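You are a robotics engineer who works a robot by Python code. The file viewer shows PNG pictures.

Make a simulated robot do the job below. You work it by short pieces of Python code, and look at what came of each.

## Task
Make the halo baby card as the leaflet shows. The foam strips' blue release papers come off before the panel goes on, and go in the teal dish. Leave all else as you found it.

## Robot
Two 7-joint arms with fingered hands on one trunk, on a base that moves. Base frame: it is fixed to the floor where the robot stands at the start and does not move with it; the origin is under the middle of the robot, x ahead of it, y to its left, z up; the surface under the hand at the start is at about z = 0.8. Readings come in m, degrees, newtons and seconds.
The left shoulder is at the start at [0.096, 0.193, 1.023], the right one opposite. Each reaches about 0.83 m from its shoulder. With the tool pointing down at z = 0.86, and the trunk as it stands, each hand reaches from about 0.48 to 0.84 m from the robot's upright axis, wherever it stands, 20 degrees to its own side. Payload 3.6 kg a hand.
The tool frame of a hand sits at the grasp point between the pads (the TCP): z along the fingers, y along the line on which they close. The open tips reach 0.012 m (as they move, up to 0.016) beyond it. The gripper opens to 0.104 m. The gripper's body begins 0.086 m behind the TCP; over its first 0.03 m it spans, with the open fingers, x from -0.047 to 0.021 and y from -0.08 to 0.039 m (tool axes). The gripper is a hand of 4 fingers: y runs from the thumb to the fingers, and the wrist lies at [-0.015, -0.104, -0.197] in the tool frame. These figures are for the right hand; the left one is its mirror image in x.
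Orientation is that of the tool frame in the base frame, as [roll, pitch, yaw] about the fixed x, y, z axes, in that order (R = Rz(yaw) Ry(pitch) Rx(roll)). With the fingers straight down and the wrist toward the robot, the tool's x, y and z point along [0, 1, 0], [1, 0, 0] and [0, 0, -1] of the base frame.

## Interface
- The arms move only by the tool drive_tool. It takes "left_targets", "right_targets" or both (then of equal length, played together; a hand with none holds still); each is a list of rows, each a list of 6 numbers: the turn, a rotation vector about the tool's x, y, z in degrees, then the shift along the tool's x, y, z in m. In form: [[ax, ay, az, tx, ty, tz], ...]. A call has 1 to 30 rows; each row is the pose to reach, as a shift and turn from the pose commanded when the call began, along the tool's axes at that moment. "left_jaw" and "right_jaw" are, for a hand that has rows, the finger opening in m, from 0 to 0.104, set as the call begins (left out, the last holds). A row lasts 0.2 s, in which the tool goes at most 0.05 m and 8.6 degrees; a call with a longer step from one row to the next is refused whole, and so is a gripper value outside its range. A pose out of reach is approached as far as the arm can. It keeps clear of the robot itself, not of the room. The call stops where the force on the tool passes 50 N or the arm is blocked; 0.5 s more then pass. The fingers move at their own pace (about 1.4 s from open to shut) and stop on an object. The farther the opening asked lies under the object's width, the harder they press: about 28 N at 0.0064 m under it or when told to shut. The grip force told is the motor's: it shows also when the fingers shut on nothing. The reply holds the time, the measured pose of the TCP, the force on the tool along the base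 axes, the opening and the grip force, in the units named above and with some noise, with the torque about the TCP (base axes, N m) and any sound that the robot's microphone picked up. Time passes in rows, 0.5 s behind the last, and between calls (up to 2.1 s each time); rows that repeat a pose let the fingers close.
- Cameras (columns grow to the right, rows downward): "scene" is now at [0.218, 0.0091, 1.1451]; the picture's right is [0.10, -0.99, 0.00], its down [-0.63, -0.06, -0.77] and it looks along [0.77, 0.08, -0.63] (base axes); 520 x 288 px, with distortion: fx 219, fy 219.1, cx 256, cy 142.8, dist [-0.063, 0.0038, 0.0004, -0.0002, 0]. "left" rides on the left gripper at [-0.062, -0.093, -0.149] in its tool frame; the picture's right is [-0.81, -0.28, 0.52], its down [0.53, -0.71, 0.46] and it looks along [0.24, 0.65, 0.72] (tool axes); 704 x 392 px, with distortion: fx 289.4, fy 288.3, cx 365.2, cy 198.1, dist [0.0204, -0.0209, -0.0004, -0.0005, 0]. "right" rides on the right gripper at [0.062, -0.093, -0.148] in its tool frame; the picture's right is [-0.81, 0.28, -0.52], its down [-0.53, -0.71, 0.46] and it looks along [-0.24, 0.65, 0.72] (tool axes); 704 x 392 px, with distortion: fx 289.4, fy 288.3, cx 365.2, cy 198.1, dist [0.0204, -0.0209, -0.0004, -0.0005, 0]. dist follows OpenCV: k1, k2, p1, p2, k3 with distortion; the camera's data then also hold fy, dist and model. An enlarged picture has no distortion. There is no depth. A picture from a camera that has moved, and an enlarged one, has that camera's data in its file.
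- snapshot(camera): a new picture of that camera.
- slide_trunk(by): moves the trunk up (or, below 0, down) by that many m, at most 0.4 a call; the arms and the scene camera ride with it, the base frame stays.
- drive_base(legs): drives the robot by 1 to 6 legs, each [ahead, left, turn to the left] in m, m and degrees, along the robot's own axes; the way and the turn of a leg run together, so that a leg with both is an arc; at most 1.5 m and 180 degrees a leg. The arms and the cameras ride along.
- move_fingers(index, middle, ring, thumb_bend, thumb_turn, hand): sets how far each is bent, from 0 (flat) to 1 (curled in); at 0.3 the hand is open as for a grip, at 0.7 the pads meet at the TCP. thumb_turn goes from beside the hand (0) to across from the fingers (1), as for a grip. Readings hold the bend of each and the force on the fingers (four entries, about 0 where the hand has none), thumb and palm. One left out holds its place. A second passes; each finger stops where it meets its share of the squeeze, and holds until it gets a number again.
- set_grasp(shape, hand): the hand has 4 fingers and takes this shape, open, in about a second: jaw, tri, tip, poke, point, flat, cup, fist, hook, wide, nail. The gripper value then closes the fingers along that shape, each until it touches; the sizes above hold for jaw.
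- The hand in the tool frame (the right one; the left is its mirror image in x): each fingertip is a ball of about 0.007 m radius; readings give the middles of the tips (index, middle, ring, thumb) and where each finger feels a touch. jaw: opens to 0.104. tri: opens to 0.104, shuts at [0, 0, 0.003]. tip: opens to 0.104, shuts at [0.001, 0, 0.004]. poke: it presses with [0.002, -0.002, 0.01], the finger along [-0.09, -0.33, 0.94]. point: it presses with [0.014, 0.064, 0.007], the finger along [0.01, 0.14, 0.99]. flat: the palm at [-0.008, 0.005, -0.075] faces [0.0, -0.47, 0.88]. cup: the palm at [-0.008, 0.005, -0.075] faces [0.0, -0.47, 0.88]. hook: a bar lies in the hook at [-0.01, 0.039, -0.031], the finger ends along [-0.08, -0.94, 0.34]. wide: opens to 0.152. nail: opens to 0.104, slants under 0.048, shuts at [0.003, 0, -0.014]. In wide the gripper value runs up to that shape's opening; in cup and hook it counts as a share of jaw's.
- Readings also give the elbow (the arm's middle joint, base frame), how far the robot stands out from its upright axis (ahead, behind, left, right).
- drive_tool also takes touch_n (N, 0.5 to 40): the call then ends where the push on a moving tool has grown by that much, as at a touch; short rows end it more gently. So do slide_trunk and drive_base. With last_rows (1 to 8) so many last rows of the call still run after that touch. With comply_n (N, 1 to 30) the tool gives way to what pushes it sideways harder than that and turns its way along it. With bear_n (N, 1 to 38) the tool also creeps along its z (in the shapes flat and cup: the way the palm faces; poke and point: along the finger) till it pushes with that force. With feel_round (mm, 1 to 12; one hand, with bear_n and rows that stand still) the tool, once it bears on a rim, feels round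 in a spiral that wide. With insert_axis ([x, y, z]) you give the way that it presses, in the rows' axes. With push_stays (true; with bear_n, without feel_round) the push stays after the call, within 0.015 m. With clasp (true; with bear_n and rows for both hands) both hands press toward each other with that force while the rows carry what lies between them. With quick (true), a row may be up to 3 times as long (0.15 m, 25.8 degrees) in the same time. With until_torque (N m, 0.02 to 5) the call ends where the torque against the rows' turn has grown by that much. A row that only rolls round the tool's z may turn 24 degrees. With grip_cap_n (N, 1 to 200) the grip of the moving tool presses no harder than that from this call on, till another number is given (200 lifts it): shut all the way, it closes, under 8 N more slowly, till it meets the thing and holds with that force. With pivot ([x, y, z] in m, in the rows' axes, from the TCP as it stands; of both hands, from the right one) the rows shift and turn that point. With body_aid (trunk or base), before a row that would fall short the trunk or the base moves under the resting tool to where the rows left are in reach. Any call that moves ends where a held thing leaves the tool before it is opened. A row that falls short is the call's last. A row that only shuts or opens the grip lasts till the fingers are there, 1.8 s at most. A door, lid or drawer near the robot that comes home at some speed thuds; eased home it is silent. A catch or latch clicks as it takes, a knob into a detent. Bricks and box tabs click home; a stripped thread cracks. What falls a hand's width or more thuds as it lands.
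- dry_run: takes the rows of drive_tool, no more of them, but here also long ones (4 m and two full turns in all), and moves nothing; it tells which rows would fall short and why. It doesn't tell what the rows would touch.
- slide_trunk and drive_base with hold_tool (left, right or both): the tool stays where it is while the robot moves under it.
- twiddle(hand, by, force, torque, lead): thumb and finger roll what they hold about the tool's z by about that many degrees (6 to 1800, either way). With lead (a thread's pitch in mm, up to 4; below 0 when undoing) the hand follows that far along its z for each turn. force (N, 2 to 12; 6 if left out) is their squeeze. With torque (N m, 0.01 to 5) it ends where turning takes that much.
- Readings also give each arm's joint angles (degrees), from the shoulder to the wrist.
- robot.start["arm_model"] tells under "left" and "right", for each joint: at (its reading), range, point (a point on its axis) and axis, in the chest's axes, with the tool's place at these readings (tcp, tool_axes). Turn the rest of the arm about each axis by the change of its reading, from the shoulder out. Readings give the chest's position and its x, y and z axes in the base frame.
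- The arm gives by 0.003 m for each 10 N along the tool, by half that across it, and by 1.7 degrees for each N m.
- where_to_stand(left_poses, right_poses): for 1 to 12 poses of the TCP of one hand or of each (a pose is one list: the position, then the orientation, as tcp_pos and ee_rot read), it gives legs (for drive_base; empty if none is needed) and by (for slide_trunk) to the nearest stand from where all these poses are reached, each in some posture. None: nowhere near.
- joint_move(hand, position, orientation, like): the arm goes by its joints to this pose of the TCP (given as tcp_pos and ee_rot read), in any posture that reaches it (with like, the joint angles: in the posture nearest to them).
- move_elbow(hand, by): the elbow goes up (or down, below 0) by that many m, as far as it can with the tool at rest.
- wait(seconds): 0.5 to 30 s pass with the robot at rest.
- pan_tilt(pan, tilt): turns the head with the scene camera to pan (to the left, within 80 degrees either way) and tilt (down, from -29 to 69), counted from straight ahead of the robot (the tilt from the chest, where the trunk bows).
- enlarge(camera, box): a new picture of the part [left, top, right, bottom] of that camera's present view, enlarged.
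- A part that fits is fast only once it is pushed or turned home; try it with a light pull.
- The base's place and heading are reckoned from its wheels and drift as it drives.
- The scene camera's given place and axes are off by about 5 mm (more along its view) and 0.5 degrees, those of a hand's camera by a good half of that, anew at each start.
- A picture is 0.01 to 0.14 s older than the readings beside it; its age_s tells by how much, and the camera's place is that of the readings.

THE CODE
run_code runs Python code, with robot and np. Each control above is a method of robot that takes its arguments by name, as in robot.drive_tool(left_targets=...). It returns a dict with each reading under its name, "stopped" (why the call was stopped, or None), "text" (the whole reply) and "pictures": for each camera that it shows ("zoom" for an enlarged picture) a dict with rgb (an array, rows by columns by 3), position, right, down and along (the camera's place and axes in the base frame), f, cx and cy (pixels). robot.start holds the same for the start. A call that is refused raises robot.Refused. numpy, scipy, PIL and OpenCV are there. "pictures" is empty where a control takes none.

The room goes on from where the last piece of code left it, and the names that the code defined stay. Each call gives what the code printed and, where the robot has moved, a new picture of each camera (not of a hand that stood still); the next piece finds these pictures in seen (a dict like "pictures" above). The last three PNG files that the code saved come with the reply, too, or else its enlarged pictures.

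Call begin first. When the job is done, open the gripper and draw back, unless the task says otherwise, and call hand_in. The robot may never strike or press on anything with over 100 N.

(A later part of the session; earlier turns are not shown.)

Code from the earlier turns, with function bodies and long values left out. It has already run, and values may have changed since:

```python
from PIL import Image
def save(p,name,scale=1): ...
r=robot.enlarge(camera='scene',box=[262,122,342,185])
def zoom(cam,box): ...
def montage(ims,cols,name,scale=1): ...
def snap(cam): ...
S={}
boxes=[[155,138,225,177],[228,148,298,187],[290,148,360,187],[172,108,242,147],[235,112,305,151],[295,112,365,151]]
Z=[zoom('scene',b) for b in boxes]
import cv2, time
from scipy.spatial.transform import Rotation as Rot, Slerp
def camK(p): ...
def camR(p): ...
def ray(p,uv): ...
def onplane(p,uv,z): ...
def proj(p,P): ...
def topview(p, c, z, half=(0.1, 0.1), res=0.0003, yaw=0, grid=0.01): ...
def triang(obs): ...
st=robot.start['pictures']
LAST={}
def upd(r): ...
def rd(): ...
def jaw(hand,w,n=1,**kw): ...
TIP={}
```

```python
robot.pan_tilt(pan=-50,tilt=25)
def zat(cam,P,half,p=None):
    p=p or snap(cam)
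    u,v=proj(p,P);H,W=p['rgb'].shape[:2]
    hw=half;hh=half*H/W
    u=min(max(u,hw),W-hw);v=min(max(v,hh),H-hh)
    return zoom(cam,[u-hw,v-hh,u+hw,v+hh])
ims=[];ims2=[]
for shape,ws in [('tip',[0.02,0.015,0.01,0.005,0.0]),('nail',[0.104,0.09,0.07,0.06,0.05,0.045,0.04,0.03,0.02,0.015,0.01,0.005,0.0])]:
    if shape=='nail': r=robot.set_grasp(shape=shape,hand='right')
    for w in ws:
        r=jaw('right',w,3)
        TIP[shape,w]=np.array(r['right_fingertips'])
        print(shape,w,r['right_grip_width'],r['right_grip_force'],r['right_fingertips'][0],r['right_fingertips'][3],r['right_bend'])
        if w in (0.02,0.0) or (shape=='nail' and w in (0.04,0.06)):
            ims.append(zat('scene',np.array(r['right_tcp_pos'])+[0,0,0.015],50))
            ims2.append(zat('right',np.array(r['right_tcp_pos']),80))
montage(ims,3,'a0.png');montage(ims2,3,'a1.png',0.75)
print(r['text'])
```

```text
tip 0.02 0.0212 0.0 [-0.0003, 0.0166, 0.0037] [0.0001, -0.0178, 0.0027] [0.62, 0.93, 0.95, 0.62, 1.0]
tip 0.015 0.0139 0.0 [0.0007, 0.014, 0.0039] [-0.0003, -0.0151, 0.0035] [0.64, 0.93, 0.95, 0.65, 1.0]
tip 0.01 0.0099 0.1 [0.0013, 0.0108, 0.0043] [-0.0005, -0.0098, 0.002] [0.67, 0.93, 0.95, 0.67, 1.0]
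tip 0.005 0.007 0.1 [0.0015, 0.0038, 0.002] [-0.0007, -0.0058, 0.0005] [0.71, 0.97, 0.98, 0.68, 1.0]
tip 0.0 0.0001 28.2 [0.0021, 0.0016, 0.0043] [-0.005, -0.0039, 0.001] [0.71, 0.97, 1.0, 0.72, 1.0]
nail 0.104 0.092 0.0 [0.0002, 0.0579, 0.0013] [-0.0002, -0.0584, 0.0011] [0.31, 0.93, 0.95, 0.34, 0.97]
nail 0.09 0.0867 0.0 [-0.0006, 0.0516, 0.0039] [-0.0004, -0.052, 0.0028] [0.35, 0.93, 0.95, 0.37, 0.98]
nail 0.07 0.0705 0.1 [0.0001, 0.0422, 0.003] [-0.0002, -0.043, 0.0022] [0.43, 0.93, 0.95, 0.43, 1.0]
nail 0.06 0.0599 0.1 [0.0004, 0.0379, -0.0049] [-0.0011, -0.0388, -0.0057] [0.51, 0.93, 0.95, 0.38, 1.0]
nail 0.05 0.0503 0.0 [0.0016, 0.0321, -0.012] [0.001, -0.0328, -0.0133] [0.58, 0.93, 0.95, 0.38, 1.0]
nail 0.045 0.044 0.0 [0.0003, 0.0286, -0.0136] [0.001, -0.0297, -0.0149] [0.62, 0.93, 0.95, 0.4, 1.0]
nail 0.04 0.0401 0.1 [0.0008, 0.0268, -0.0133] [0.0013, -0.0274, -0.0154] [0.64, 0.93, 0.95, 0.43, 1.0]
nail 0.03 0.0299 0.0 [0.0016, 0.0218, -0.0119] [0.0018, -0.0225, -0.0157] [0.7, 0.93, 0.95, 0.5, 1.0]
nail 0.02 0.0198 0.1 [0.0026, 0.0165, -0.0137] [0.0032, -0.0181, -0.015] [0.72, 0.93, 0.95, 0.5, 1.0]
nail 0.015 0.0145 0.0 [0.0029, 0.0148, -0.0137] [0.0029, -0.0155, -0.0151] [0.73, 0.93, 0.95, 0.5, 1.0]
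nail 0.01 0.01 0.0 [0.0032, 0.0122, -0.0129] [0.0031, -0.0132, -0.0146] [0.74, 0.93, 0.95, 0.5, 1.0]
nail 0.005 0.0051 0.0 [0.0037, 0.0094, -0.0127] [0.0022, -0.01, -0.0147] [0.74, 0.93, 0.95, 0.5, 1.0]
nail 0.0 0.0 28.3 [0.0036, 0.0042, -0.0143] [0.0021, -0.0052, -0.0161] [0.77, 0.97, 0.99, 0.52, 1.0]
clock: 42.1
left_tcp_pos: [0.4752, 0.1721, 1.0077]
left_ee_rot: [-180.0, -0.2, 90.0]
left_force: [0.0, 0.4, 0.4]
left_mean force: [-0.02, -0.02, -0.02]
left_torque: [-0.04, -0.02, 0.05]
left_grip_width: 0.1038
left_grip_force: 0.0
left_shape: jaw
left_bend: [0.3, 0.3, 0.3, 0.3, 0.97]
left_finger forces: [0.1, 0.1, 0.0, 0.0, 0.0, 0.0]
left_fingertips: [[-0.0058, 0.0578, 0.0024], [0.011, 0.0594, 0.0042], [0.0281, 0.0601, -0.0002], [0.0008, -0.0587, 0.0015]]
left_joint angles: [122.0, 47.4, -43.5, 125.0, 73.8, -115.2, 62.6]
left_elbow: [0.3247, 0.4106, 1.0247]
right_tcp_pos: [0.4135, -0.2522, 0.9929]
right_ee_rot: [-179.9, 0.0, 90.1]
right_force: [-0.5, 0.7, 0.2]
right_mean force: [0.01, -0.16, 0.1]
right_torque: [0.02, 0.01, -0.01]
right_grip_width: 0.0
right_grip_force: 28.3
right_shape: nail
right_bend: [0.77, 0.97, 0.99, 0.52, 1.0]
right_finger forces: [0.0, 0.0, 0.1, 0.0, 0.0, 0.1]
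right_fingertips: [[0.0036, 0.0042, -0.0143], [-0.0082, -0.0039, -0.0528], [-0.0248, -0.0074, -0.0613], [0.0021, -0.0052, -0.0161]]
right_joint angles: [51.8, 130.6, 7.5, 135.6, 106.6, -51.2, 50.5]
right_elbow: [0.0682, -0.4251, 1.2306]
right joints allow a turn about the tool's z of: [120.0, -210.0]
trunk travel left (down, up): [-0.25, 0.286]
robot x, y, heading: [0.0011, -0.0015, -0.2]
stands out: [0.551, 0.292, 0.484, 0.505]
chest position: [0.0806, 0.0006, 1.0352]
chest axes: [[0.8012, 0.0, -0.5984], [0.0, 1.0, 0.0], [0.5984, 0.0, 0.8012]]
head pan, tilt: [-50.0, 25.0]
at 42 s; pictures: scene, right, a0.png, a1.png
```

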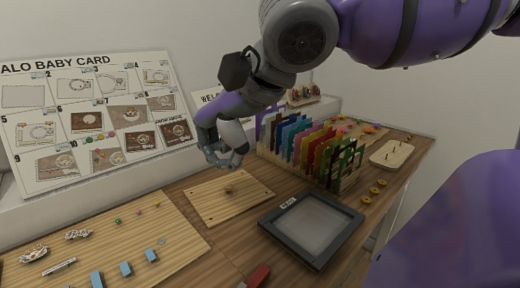

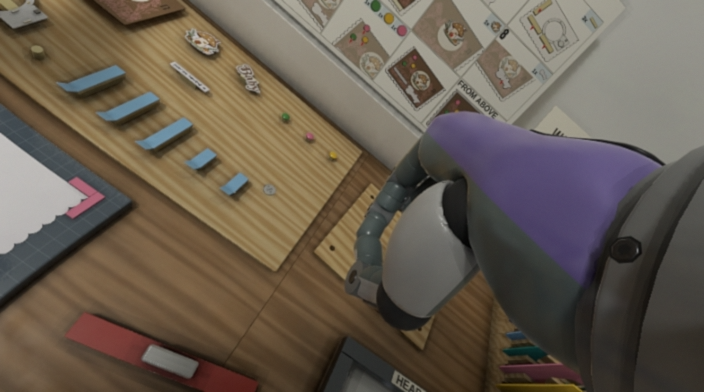

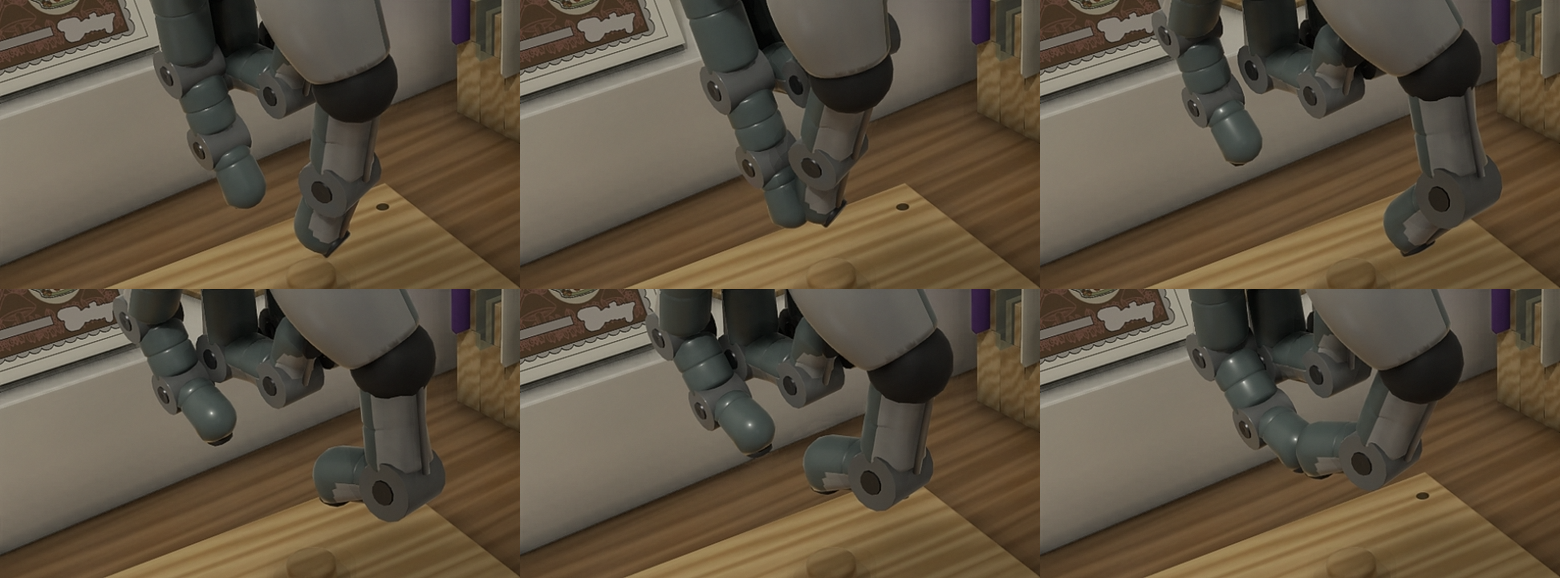

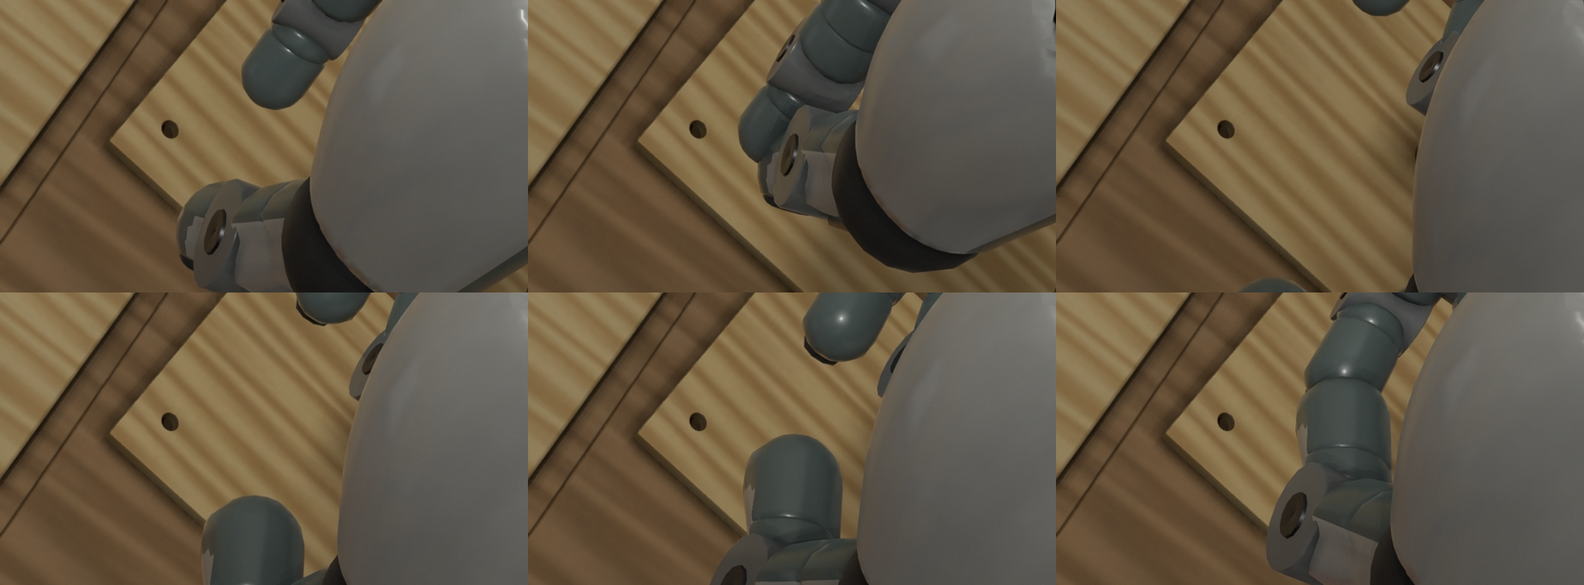

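```python
jaw('right',0.06,3)
robot.set_grasp(shape='tip',hand='right')
from scipy.optimize import least_squares
AM=robot.start['arm_model']
def rpy(a): return Rot.from_euler('xyz',a,degrees=True).as_matrix()
def torpy(R): return Rot.from_matrix(R).as_euler('xyz',degrees=True)
def rod(ax,a):
    x,y,z=ax;K=np.array([[0,-z,y],[z,0,-x],[-y,x,0]]);return np.eye(3)+np.sin(a)*K+(1-np.cos(a))*K@K
def fk(hand,q,chest,pts=False):
    m=AM[hand];R=np.eye(3);t=np.zeros(3);P=[]
    for i in range(7):
        ax=np.array(m['axis'][i]);ax=ax/np.linalg.norm(ax);p=np.array(m['point'][i])
        P.append(R@p+t)
        Ri=rod(ax,np.radians(q[i]-m['at'][i]));ti=p-Ri@p
        t=R@ti+t;R=R@Ri
    cp,cR=chest
    pos=cR@(R@np.array(m['tcp'])+t)+cp;Rt=cR@R@np.array(m['tool_axes']).T
    if pts: return pos,Rt,np.array(P)@cR.T+cp
    return pos,Rt
def chest_of(r): return np.array(r['chest position']),np.array(r['chest axes']).T
r=rd();ch=chest_of(r)
for h in ('left','right'):
    p,R=fk(h,r[h+'_joint angles'],ch);print(p,torpy(R),r[h+'_tcp_pos'],r[h+'_ee_rot'])
def ik(hand,pos,R,chest,q0=None,n=6,seed=0):
    rg=np.array(AM[hand]['range']);rs=np.random.RandomState(seed);out=[]
    mid=rg.mean(1);sp=(rg[:,1]-rg[:,0])/2
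    def f(q):
        p,Rt=fk(hand,q,chest)
        return np.r_[(p-pos)*1000,Rot.from_matrix(R.T@Rt).as_rotvec()*200,0.5*((q-mid)/sp)**3]
    for k in range(n):
        q=np.clip(q0,rg[:,0]+.1,rg[:,1]-.1) if (q0 is not None and k==0) else mid+sp*rs.uniform(-.7,.7,7)
        s=least_squares(f,q,bounds=(rg[:,0],rg[:,1]),max_nfev=60)
        e=np.linalg.norm(s.fun[:6]);out.append((e,np.min(np.minimum(s.x-rg[:,0],rg[:,1]-s.x)),s.x))
    ok=[o for o in out if o[0]<1]
    return max(ok,key=lambda o:o[1]) if ok else min(out,key=lambda o:o[0])
def down(yaw): return rpy([180,0,yaw])
L=[[0.39,0.02,0.81,180,0,84],[0.34,0.05,0.81,180,0,84],[0.39,0.07,0.81,180,0,-6],[0.53,0.17,0.82,180,0,84],[0.66,0.13,0.82,180,0,84],[0.40,0.56,0.85,180,0,100],[0.35,0.05,0.81,180,0,-6],[0.35,-0.03,0.81,180,0,-6]]
Rr=[[0.39,0.02,0.81,180,0,84],[0.34,0.05,0.81,180,0,84],[0.39,0.07,0.81,180,0,174],[0.53,0.03,0.82,180,0,174],[0.53,-0.15,0.82,180,0,174],[0.64,-0.22,0.82,180,0,84],[0.68,0.0,0.82,180,0,84],[0.53,-0.18,0.8,180,0,84]]
print(robot.where_to_stand(left_poses=L,right_poses=Rr)['text'])
print(robot.where_to_stand(left_poses=L)['text'])
print(robot.where_to_stand(right_poses=Rr)['text'])
```

```text
[0.4757 0.1728 1.0083] [-179.9449    0.       90.0433] [0.4752, 0.1721, 1.0077] [-180.0, -0.2, 90.0]
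[ 0.4141 -0.2519  0.9944] [179.9759   0.0379  90.0505] [0.4135, -0.2522, 0.9929] [-179.9, 0.0, 90.1]
legs: [[0.15, 0.075, 0.0]]
by: 0.2
legs: [[0.075, 0.0, 0.0]]
by: 0.2
legs: []
by: 0.0
at 45 s; pictures: scene, right
```

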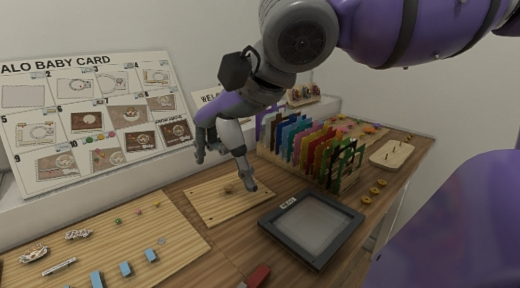

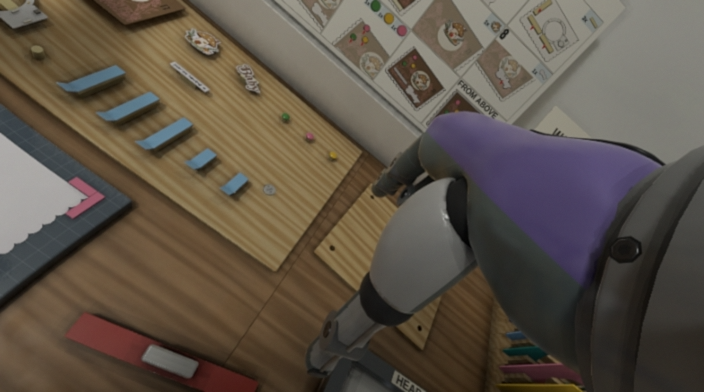

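```python
t0=time.time()
for dx in (0,-0.06,-0.12):
    c=(ch[0]+[dx,0,0],ch[1])
    for h,PL in (('left',L),('right',Rr)):
        o=[ik(h,np.array(p[:3]),rpy(p[3:]),c,n=4) for p in PL]
        print(dx,h,[(round(a[0]),round(a[1])) for a in o])
        if dx==-0.06:
            for a in o: print('    ',a[2].round(0), fk(h,a[2],c,True)[2][3])
print(time.time()-t0)
```

```text
0 left [(0, 0), (40, 0), (0, 17), (0, 19), (0, 38), (0, 34), (0, 9), (0, 0)]
0 right [(0, 8), (17, 0), (0, 0), (0, 15), (0, 38), (0, 31), (0, 35), (0, 19)]
-0.06 left [(0, 11), (6, 0), (0, 30), (0, 34), (0, 45), (0, 43), (0, 21), (0, 9)]
     [ 113.   31.  -80.  133.   45. -101.   87.] [0.3111 0.3305 0.9598]
     [ 112.   36.  -80.  144.   48. -105.   92.] [0.2997 0.3511 0.9597]
     [117.  50. -81. 113. -73.  64. 142.] [0.2569 0.4135 0.9899]
     [107.  50. -65. 110.  53. -79.  50.] [0.2481 0.4152 0.9584]
     [114.  28. -68.  71.  53. -70.  35.] [0.3204 0.315  0.9702]
     [  7.  75.  48.  96.  76. -72.   4.] [0.0238 0.5002 0.9616]
     [116.  50. -81. 122. -78.  61. 151.] [0.2554 0.4147 0.9873]
     [115.  35. -80. 118. -87.  62. 163.] [0.303  0.3503 0.973 ]
-0.06 right [(0, 14), (0, 15), (0, 0), (0, 28), (0, 44), (0, 47), (0, 27), (0, 29)]
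     [ 128.   19.  -94.  126.   54. -101.  111.] [ 0.3408 -0.2673  1.0259]
     [ 136.    9. -100.  129.   62. -100.  126.] [ 0.346  -0.2141  1.0679]
     [  95.   20.  -56.  111. -108.   82.  172.] [ 0.3011 -0.2776  0.8785]
     [122.  23. -84.  75. -74.  62. 144.] [ 0.3351 -0.2854  1.0027]
     [120.  44. -79.  79. -67.  71. 126.] [ 0.2783 -0.39    0.9983]
     [119.  41. -79.  79.  57. -68.  48.] [ 0.289  -0.3759  0.9965]
     [120.   4. -76.  49.  47. -73.  53.] [ 0.3485 -0.1834  0.994 ]
     [100.  47. -60. 111.  43. -86.  60.] [ 0.2484 -0.4041  0.9315]
-0.12 left [(0, 22), (0, 10), (0, 39), (0, 41), (0, 36), (0, 54), (0, 30), (0, 21)]
-0.12 right [(0, 21), (0, 12), (0, 8), (0, 35), (0, 38), (0, 46), (17, 9), (0, 41)]
74.25214433670044
at 45 s; pictures: none, as the robot has not moved
```

```python
r=upd(robot.drive_base(legs=[[-0.09,0,0]]));print(r['text'])
robot.pan_tilt(pan=45,tilt=35);S['l2']=snap('scene');save(S['l2'],'a0.png',2)
robot.pan_tilt(pan=0,tilt=35);S['f2']=snap('scene');save(S['f2'],'a1.png',2)
```

```text
clock: 46.5
left_tcp_pos: [0.3874, 0.1732, 1.0079]
left_ee_rot: [-180.0, -0.2, 90.1]
left_force: [0.1, 0.2, -0.7]
left_torque: [-0.01, 0.02, 0.03]
left_grip_width: 0.1038
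left_grip_force: 0.0
left_shape: jaw
left_bend: [0.3, 0.3, 0.3, 0.3, 0.97]
left_finger forces: [0.1, 0.0, 0.0, 0.0, 0.0, 0.0]
left_fingertips: [[-0.0058, 0.0578, 0.0024], [0.011, 0.0594, 0.0042], [0.0281, 0.0601, -0.0002], [0.0008, -0.0587, 0.0015]]
left_joint angles: [122.0, 47.4, -43.5, 125.0, 73.8, -115.2, 62.6]
left_elbow: [0.2342, 0.4079, 1.0249]
right_tcp_pos: [0.3278, -0.2511, 0.9935]
right_ee_rot: [-179.9, 0.0, 90.2]
right_force: [-0.9, -0.4, 0.7]
right_torque: [-0.01, 0.01, -0.02]
right_grip_width: 0.1022
right_grip_force: 0.1
right_shape: tip
right_bend: [0.31, 0.93, 0.95, 0.3, 0.97]
right_finger forces: [0.0, 0.0, 0.0, 0.0, 0.1, 0.0]
right_fingertips: [[0.0002, 0.0574, 0.0037], [-0.0095, -0.0042, -0.0478], [-0.025, -0.0078, -0.055], [-0.0008, -0.0587, 0.0024]]
right_joint angles: [51.8, 130.6, 7.5, 135.6, 106.6, -51.2, 50.5]
right_elbow: [-0.0176, -0.4298, 1.2307]
trunk travel left (down, up): [-0.25, 0.286]
robot x, y, heading: [-0.0878, 0.0001, 0.0]
stands out: [0.552, 0.291, 0.484, 0.505]
chest position: [-0.0077, -0.0, 1.0349]
chest axes: [[0.801, 0.0021, -0.5987], [-0.0027, 1.0, 0.0], [0.5987, 0.0016, 0.801]]
head pan, tilt: [-50.0, 25.0]
at 50 s; pictures: scene, right, left, a0.png, a1.png
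```

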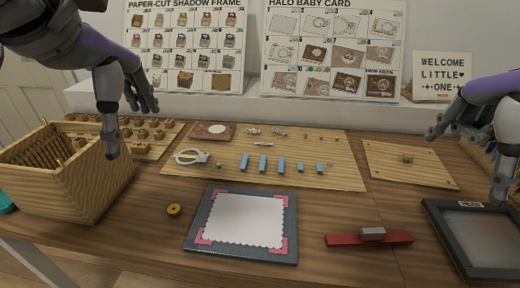

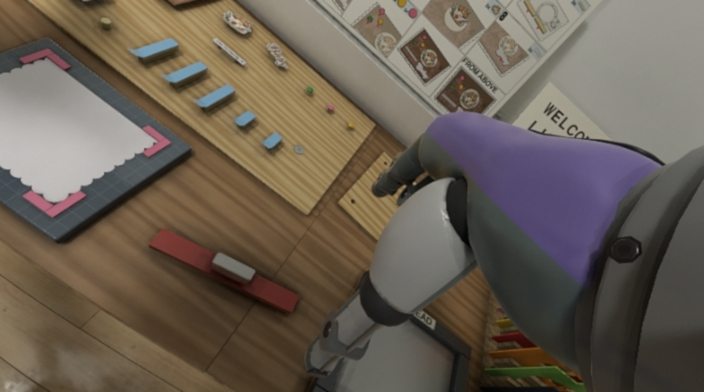

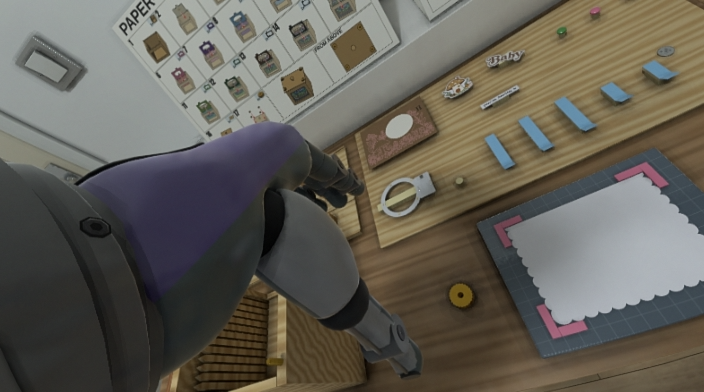

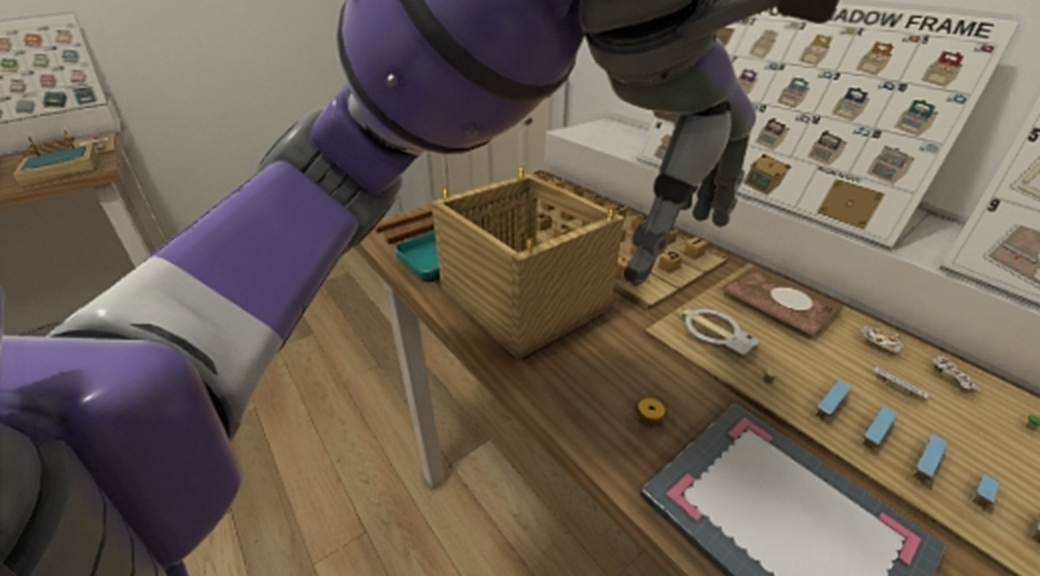

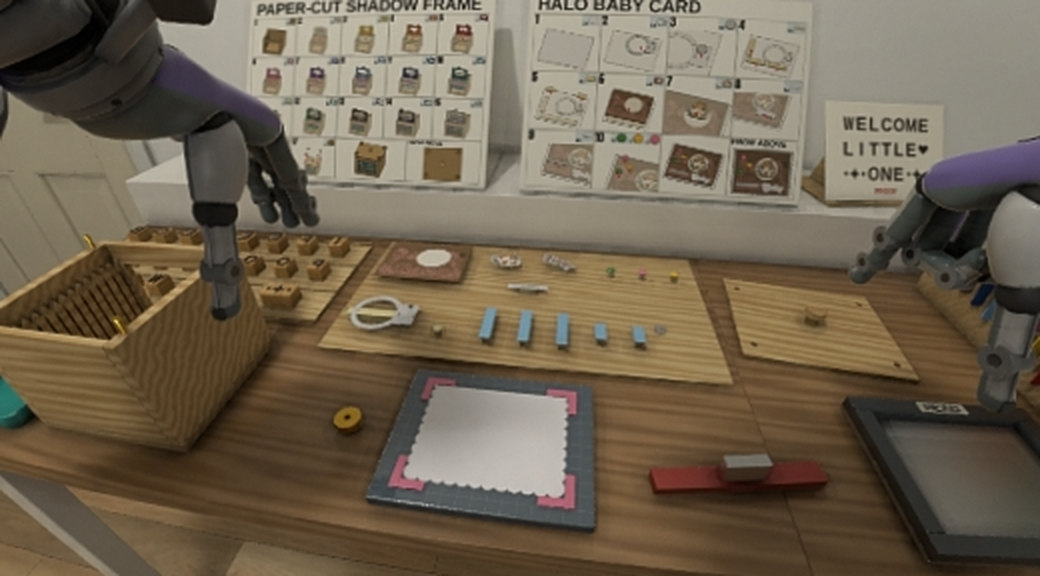

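```python
for a,b in [((410,158),(520,258)),((535,103),(622,218)),((432,48),(530,176)),((313,90),(433,203)),((425,265),(520,358)),((421,37),(521,168)),((521,85),(612,208))]:
    print(triang([(S[0],np.array(a)/2),(S['l2'],np.array(b)/2)]))
for a,b in [((521,72),(521,190)),((862,95),(800,205))]:
    print('leaflet',triang([(S[1],np.array(a)/2),(S['f2'],np.array(b)/2)]))
def pose(hand,r=None):
    r=r or LAST
    return np.array(r[hand+'_tcp_pos']),rpy(r[hand+'_ee_rot'])
def rows_to(p0,R0,p1,R1,step=0.03,astep=6,nmin=1):
    d=R0.T@(np.array(p1)-p0);rv=np.degrees(Rot.from_matrix(R0.T@R1).as_rotvec())
    n=max(nmin,int(np.ceil(max(np.linalg.norm(d)/step,np.linalg.norm(rv)/astep))))
    return [list(map(float,np.r_[rv,d]*(k+1)/n)) for k in range(n)]
def brief(hand,r=None):
    r=r or LAST
    s=f"{hand} t={r['clock']} pos={r[hand+'_tcp_pos']} rot={r[hand+'_ee_rot']} F={r.get(hand+'_mean force',r[hand+'_force'])} w={r[hand+'_grip_width']} gf={r[hand+'_grip_force']} ff={r[hand+'_finger forces']}"
    if r['stopped']: s+=f" STOPPED: {r['stopped']}"
    ex=[l for l in r['text'].split('\n') if not any(l.startswith(k) for k in ('clock','left_','right_','trunk travel','robot x','stands out','chest ','head pan','right joints allow','left joints allow'))]
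    if ex: s+=' | '+' / '.join(ex)
    print(s)
def go(hand,pos=None,R=None,step=0.03,astep=6,w=None,fix=0,verbose=False,**kw):
    p0,R0=pose(hand)
    pos=p0 if pos is None else np.array(pos,float);R=R0 if R is None else R
    for it in range(5):
        p0,R0=pose(hand)
        rows=rows_to(p0,R0,pos,R,step,astep)
        a={hand+'_targets':rows[:30]}
        if w is not None and it==0: a[hand+'_jaw']=float(w)
        r=upd(robot.drive_tool(**a,**kw))
        if r['stopped']: brief(hand);return r
        if len(rows)<=30: break
    for it in range(fix):
        p0,R0=pose(hand)
        if np.linalg.norm(p0-pos)<0.00025 and np.degrees(Rot.from_matrix(R0.T@R).magnitude())<0.2: break
        if np.linalg.norm(p0-pos)>0.01: break
        r=upd(robot.drive_tool(**{hand+'_targets':rows_to(p0,R0,pos,R,step,astep)}))
    p0,R0=pose(hand)
    if verbose or np.linalg.norm(p0-pos)>0.003: brief(hand);print('   err',p0-pos)
    return r
def dry(hand,pos,R):
    p0,R0=pose(hand)
    return robot.dry_run(**{hand+'_targets':rows_to(p0,R0,pos,R,0.1,20)})['text']
rd()
print(dry('right',[0.55,-0.15,1.0],down(84)))
```

```text
(array([0.389 , 0.3351, 0.9098]), [0.0031242940924867085, 0.003124294092486766])
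(array([0.516 , 0.2949, 0.9251]), [0.0042892470590692585, 0.004289247059069137])
(array([0.5367, 0.4604, 0.9274]), [0.0016780121908246542, 0.0016780121908250508])
(array([0.4024, 0.5054, 0.9152]), [0.0017546162071292119, 0.0017546162071291078])
(array([0.3637, 0.3097, 0.8044]), [0.00011625767787746267, 0.00011625767787742095])
(array([0.5388, 0.48  , 0.934 ]), [0.0010944048283300135, 0.001094404828330319])
(array([0.5134, 0.3095, 0.9366]), [0.0015169551230875802, 0.0015169551230873586])
leaflet (array([ 0.7053, -0.0107,  0.9133]), [0.00037213604359264616, 0.0003721360435926392])
leaflet (array([ 0.6597, -0.3828,  0.9167]), [0.0012216536595262765, 0.00122165365952607])
every row is in reach
right fingertips at the last pose, as now bent (base frame): [[0.607, -0.156, 0.997], [0.545, -0.159, 1.048], [0.54, -0.174, 1.055], [0.491, -0.144, 0.998]]
at 51 s; pictures: scene
```

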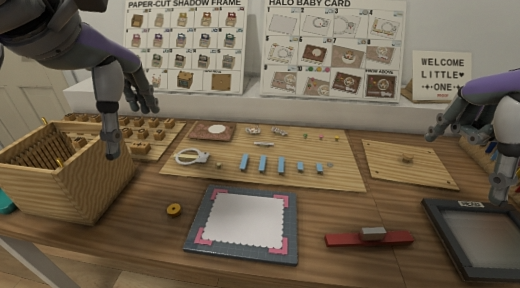

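```python
def Rx(a): return Rot.from_euler('x',a,degrees=True).as_matrix()
def Ry(a): return Rot.from_euler('y',a,degrees=True).as_matrix()
def Rz(a): return Rot.from_euler('z',a,degrees=True).as_matrix()
Rl=down(80)@Rx(-30)
print(dry('right',[0.58,-0.30,1.03],Rl))
go('right',[0.58,-0.30,1.03],Rl,w=0.03,verbose=True)
print(LAST['right_joint angles'],LAST['right_elbow'])
```

```text
every row is in reach
right fingertips at the last pose, as now bent (base frame): [[0.63, -0.309, 1.056], [0.551, -0.304, 1.07], [0.543, -0.319, 1.074], [0.531, -0.291, 0.999]]
right t=52.9 pos=[0.5778, -0.2987, 1.0276] rot=[149.8, 0.0, 79.9] F=[0.1, -0.4, 0.4] w=0.0294 gf=0.2 ff=[0.0, 0.1, 0.0, 0.0, 0.0, 0.1]
   err [-0.0022  0.0013 -0.0024]
[9.8, 135.4, 25.8, 105.5, 52.0, -38.7, 89.7] [0.1379, -0.4043, 1.2141]
at 53 s; pictures: scene, right
```

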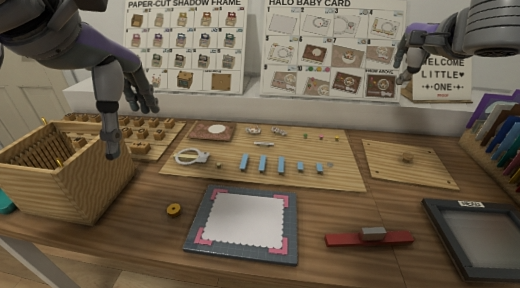

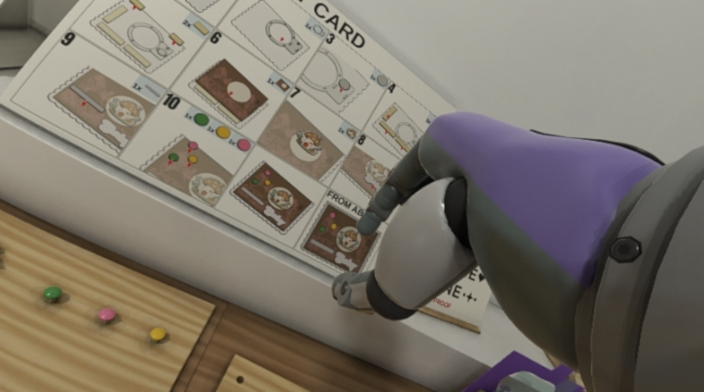

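```python
rd();brief('right')
Rl=down(76)@Rx(-38)
go('right',[0.58,-0.37,1.08],Rl,verbose=True)
rd();brief('right')
PL=snap('right');save(PL,'a0.png',2)
```

```text
right t=53.4 pos=[0.5773, -0.2986, 1.0279] rot=[149.7, -0.1, 79.8] F=[0.24, 0.1, -0.05] w=0.0298 gf=0.0 ff=[0.0, 0.1, 0.1, 0.1, 0.0, 0.1]
right t=54.5 pos=[0.58, -0.3717, 1.0797] rot=[142.1, 0.0, 76.2] F=[0.2, -0.9, -0.4] w=0.0298 gf=0.0 ff=[0.0, 0.1, 0.0, 0.0, 0.0, 0.0]
   err [ 0.     -0.0017 -0.0003]
right t=55.0 pos=[0.5801, -0.3712, 1.0794] rot=[142.1, 0.0, 76.2] F=[-0.05, -0.06, -0.49] w=0.0298 gf=0.0 ff=[0.0, 0.0, 0.1, 0.0, 0.0, 0.0]
at 55 s; pictures: scene, right, a0.png
```

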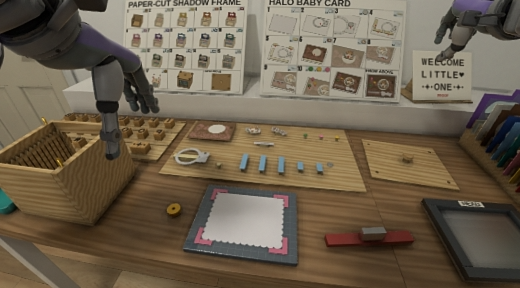

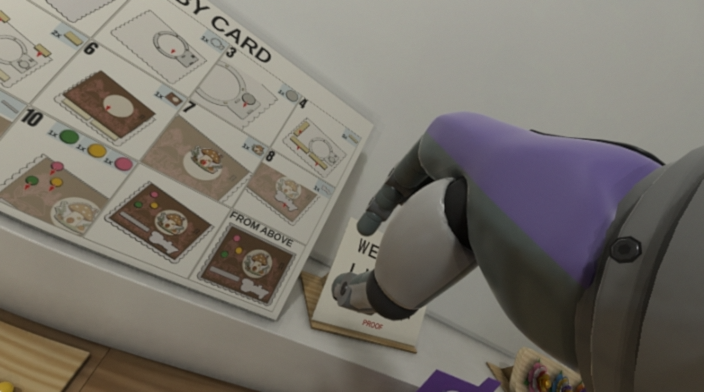

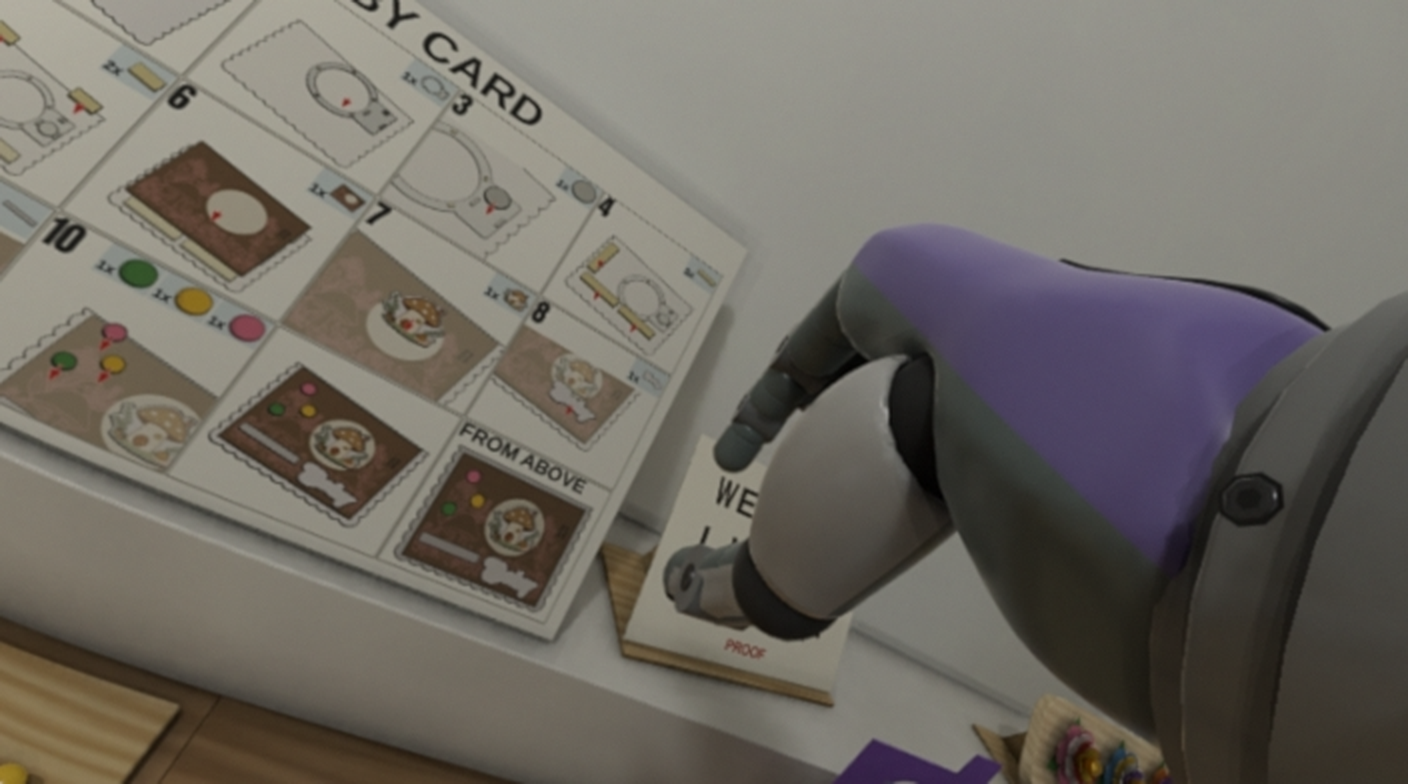

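```python
def zc(cam,u,v,hw):
    H,W=(288,520) if cam=='scene' else (392,704)
    hh=hw*H/W
    u=min(max(u,hw),W-hw);v=min(max(v,hh),H-hh)
    return zoom(cam,[u-hw,v-hh,u+hw,v+hh])
LZ={}
LZ['above']=zc('right',247,262,85);LZ['4']=zc('right',315,147,65);LZ['3']=zc('right',238,92,80);LZ['fin']=zc('right',160,222,85)
print(LZ['above']['rgb'].shape,LZ['above']['f'])
save(LZ['above'],'a0.png',2);save(LZ['4'],'a1.png',2);save(LZ['3'],'a2.png',2)
```

```text
(390, 704, 3) 1192.2
at 55 s; pictures: a0.png, a1.png, a2.png
```

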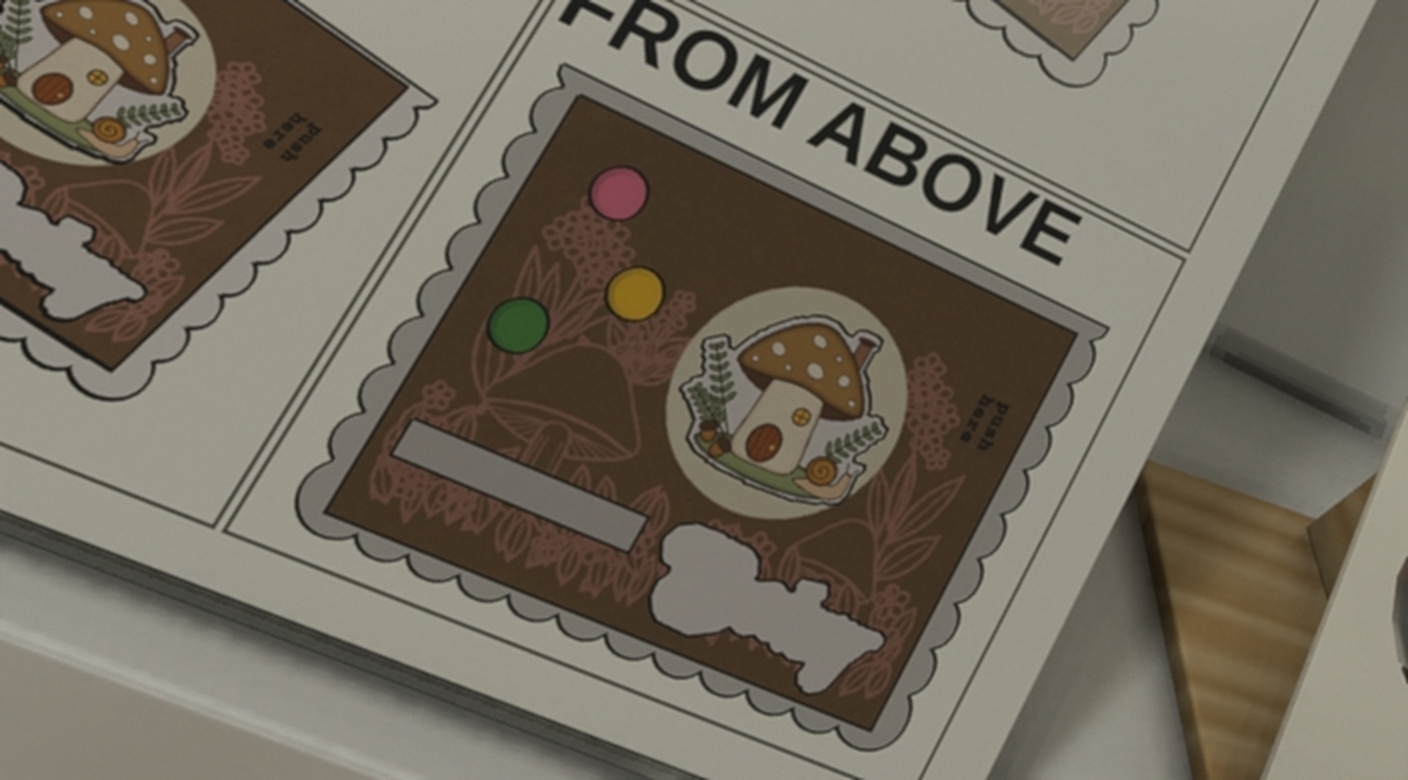

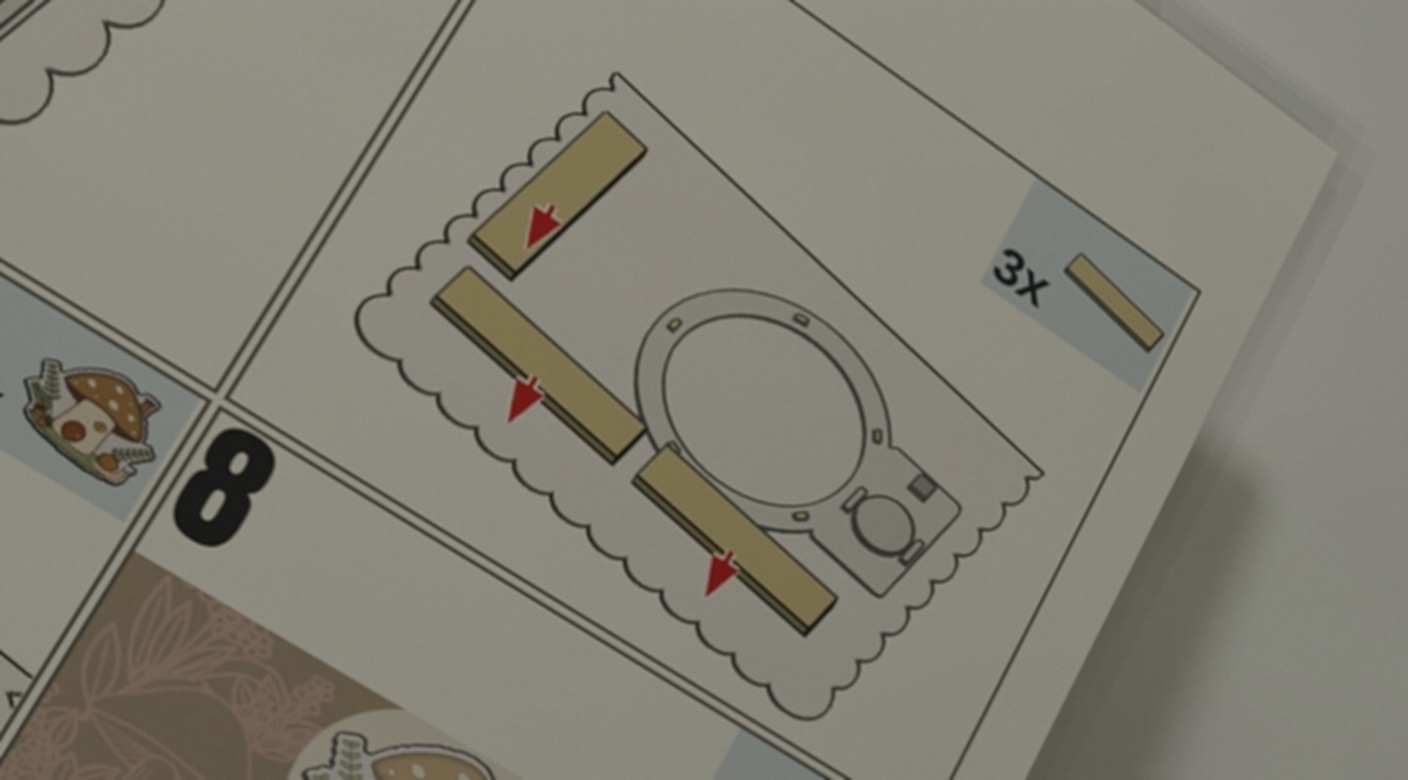

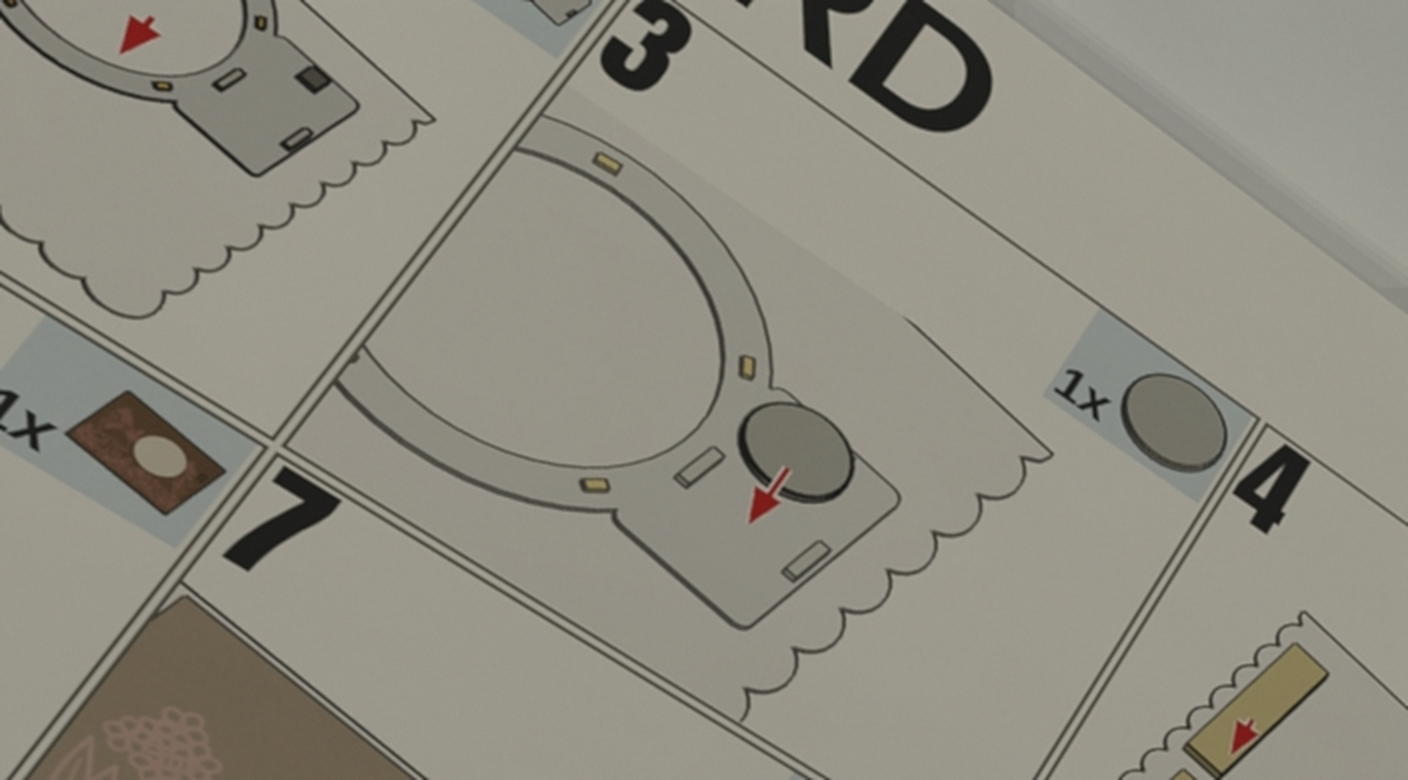

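```python
go('right',[0.59,-0.17,1.10],down(80)@Rx(-38),verbose=True)
rd();PL2=snap('right');save(PL2,'a0.png',2)
```

```text
right t=56.8 pos=[0.5902, -0.1713, 1.1031] rot=[142.2, 0.2, 79.7] F=[0.1, -0.2, -0.2] w=0.0298 gf=0.1 ff=[0.1, 0.0, 0.0, 0.0, 0.0, 0.0]
   err [ 0.0002 -0.0013  0.0031]
at 57 s; pictures: scene, right, a0.png
```

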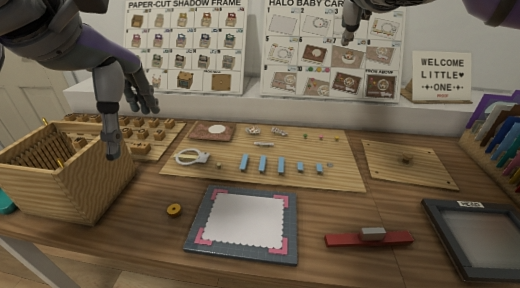

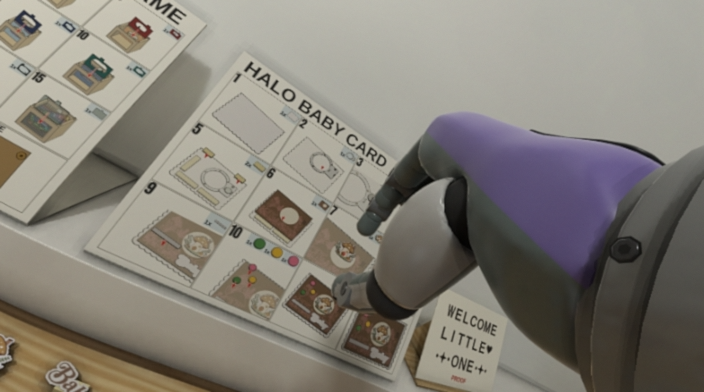

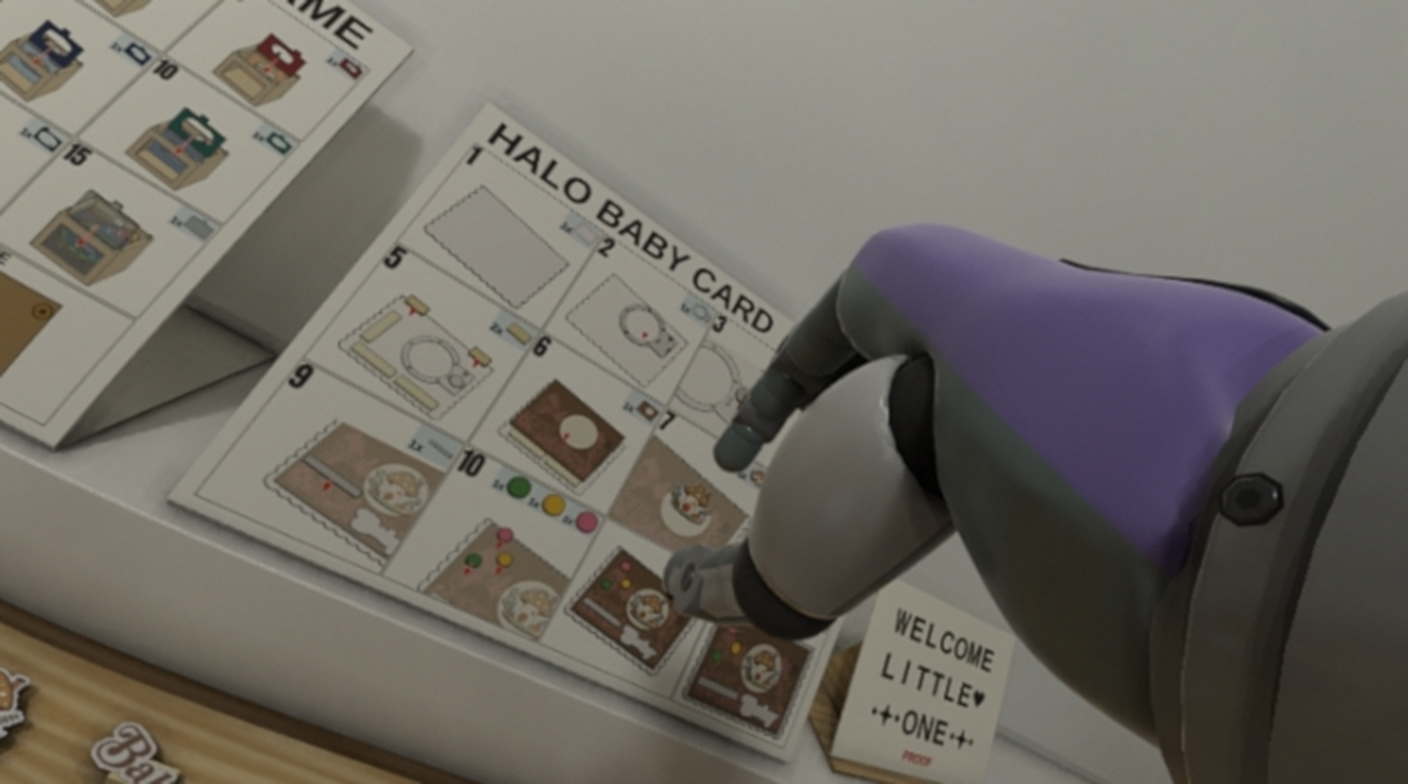

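```python
LZ['5']=zc('right',208,176,68);LZ['2']=zc('right',314,163,62);LZ['6']=zc('right',282,216,62);LZ['1']=zc('right',248,123,68)
save(LZ['5'],'a0.png',2);save(LZ['2'],'a1.png',2);save(LZ['6'],'a2.png',2)
import pickle
pickle.dump((LZ,PL,PL2,S),open('leaf.pkl','wb'))
```

```text
at 57 s; pictures: a0.png, a1.png, a2.png
```

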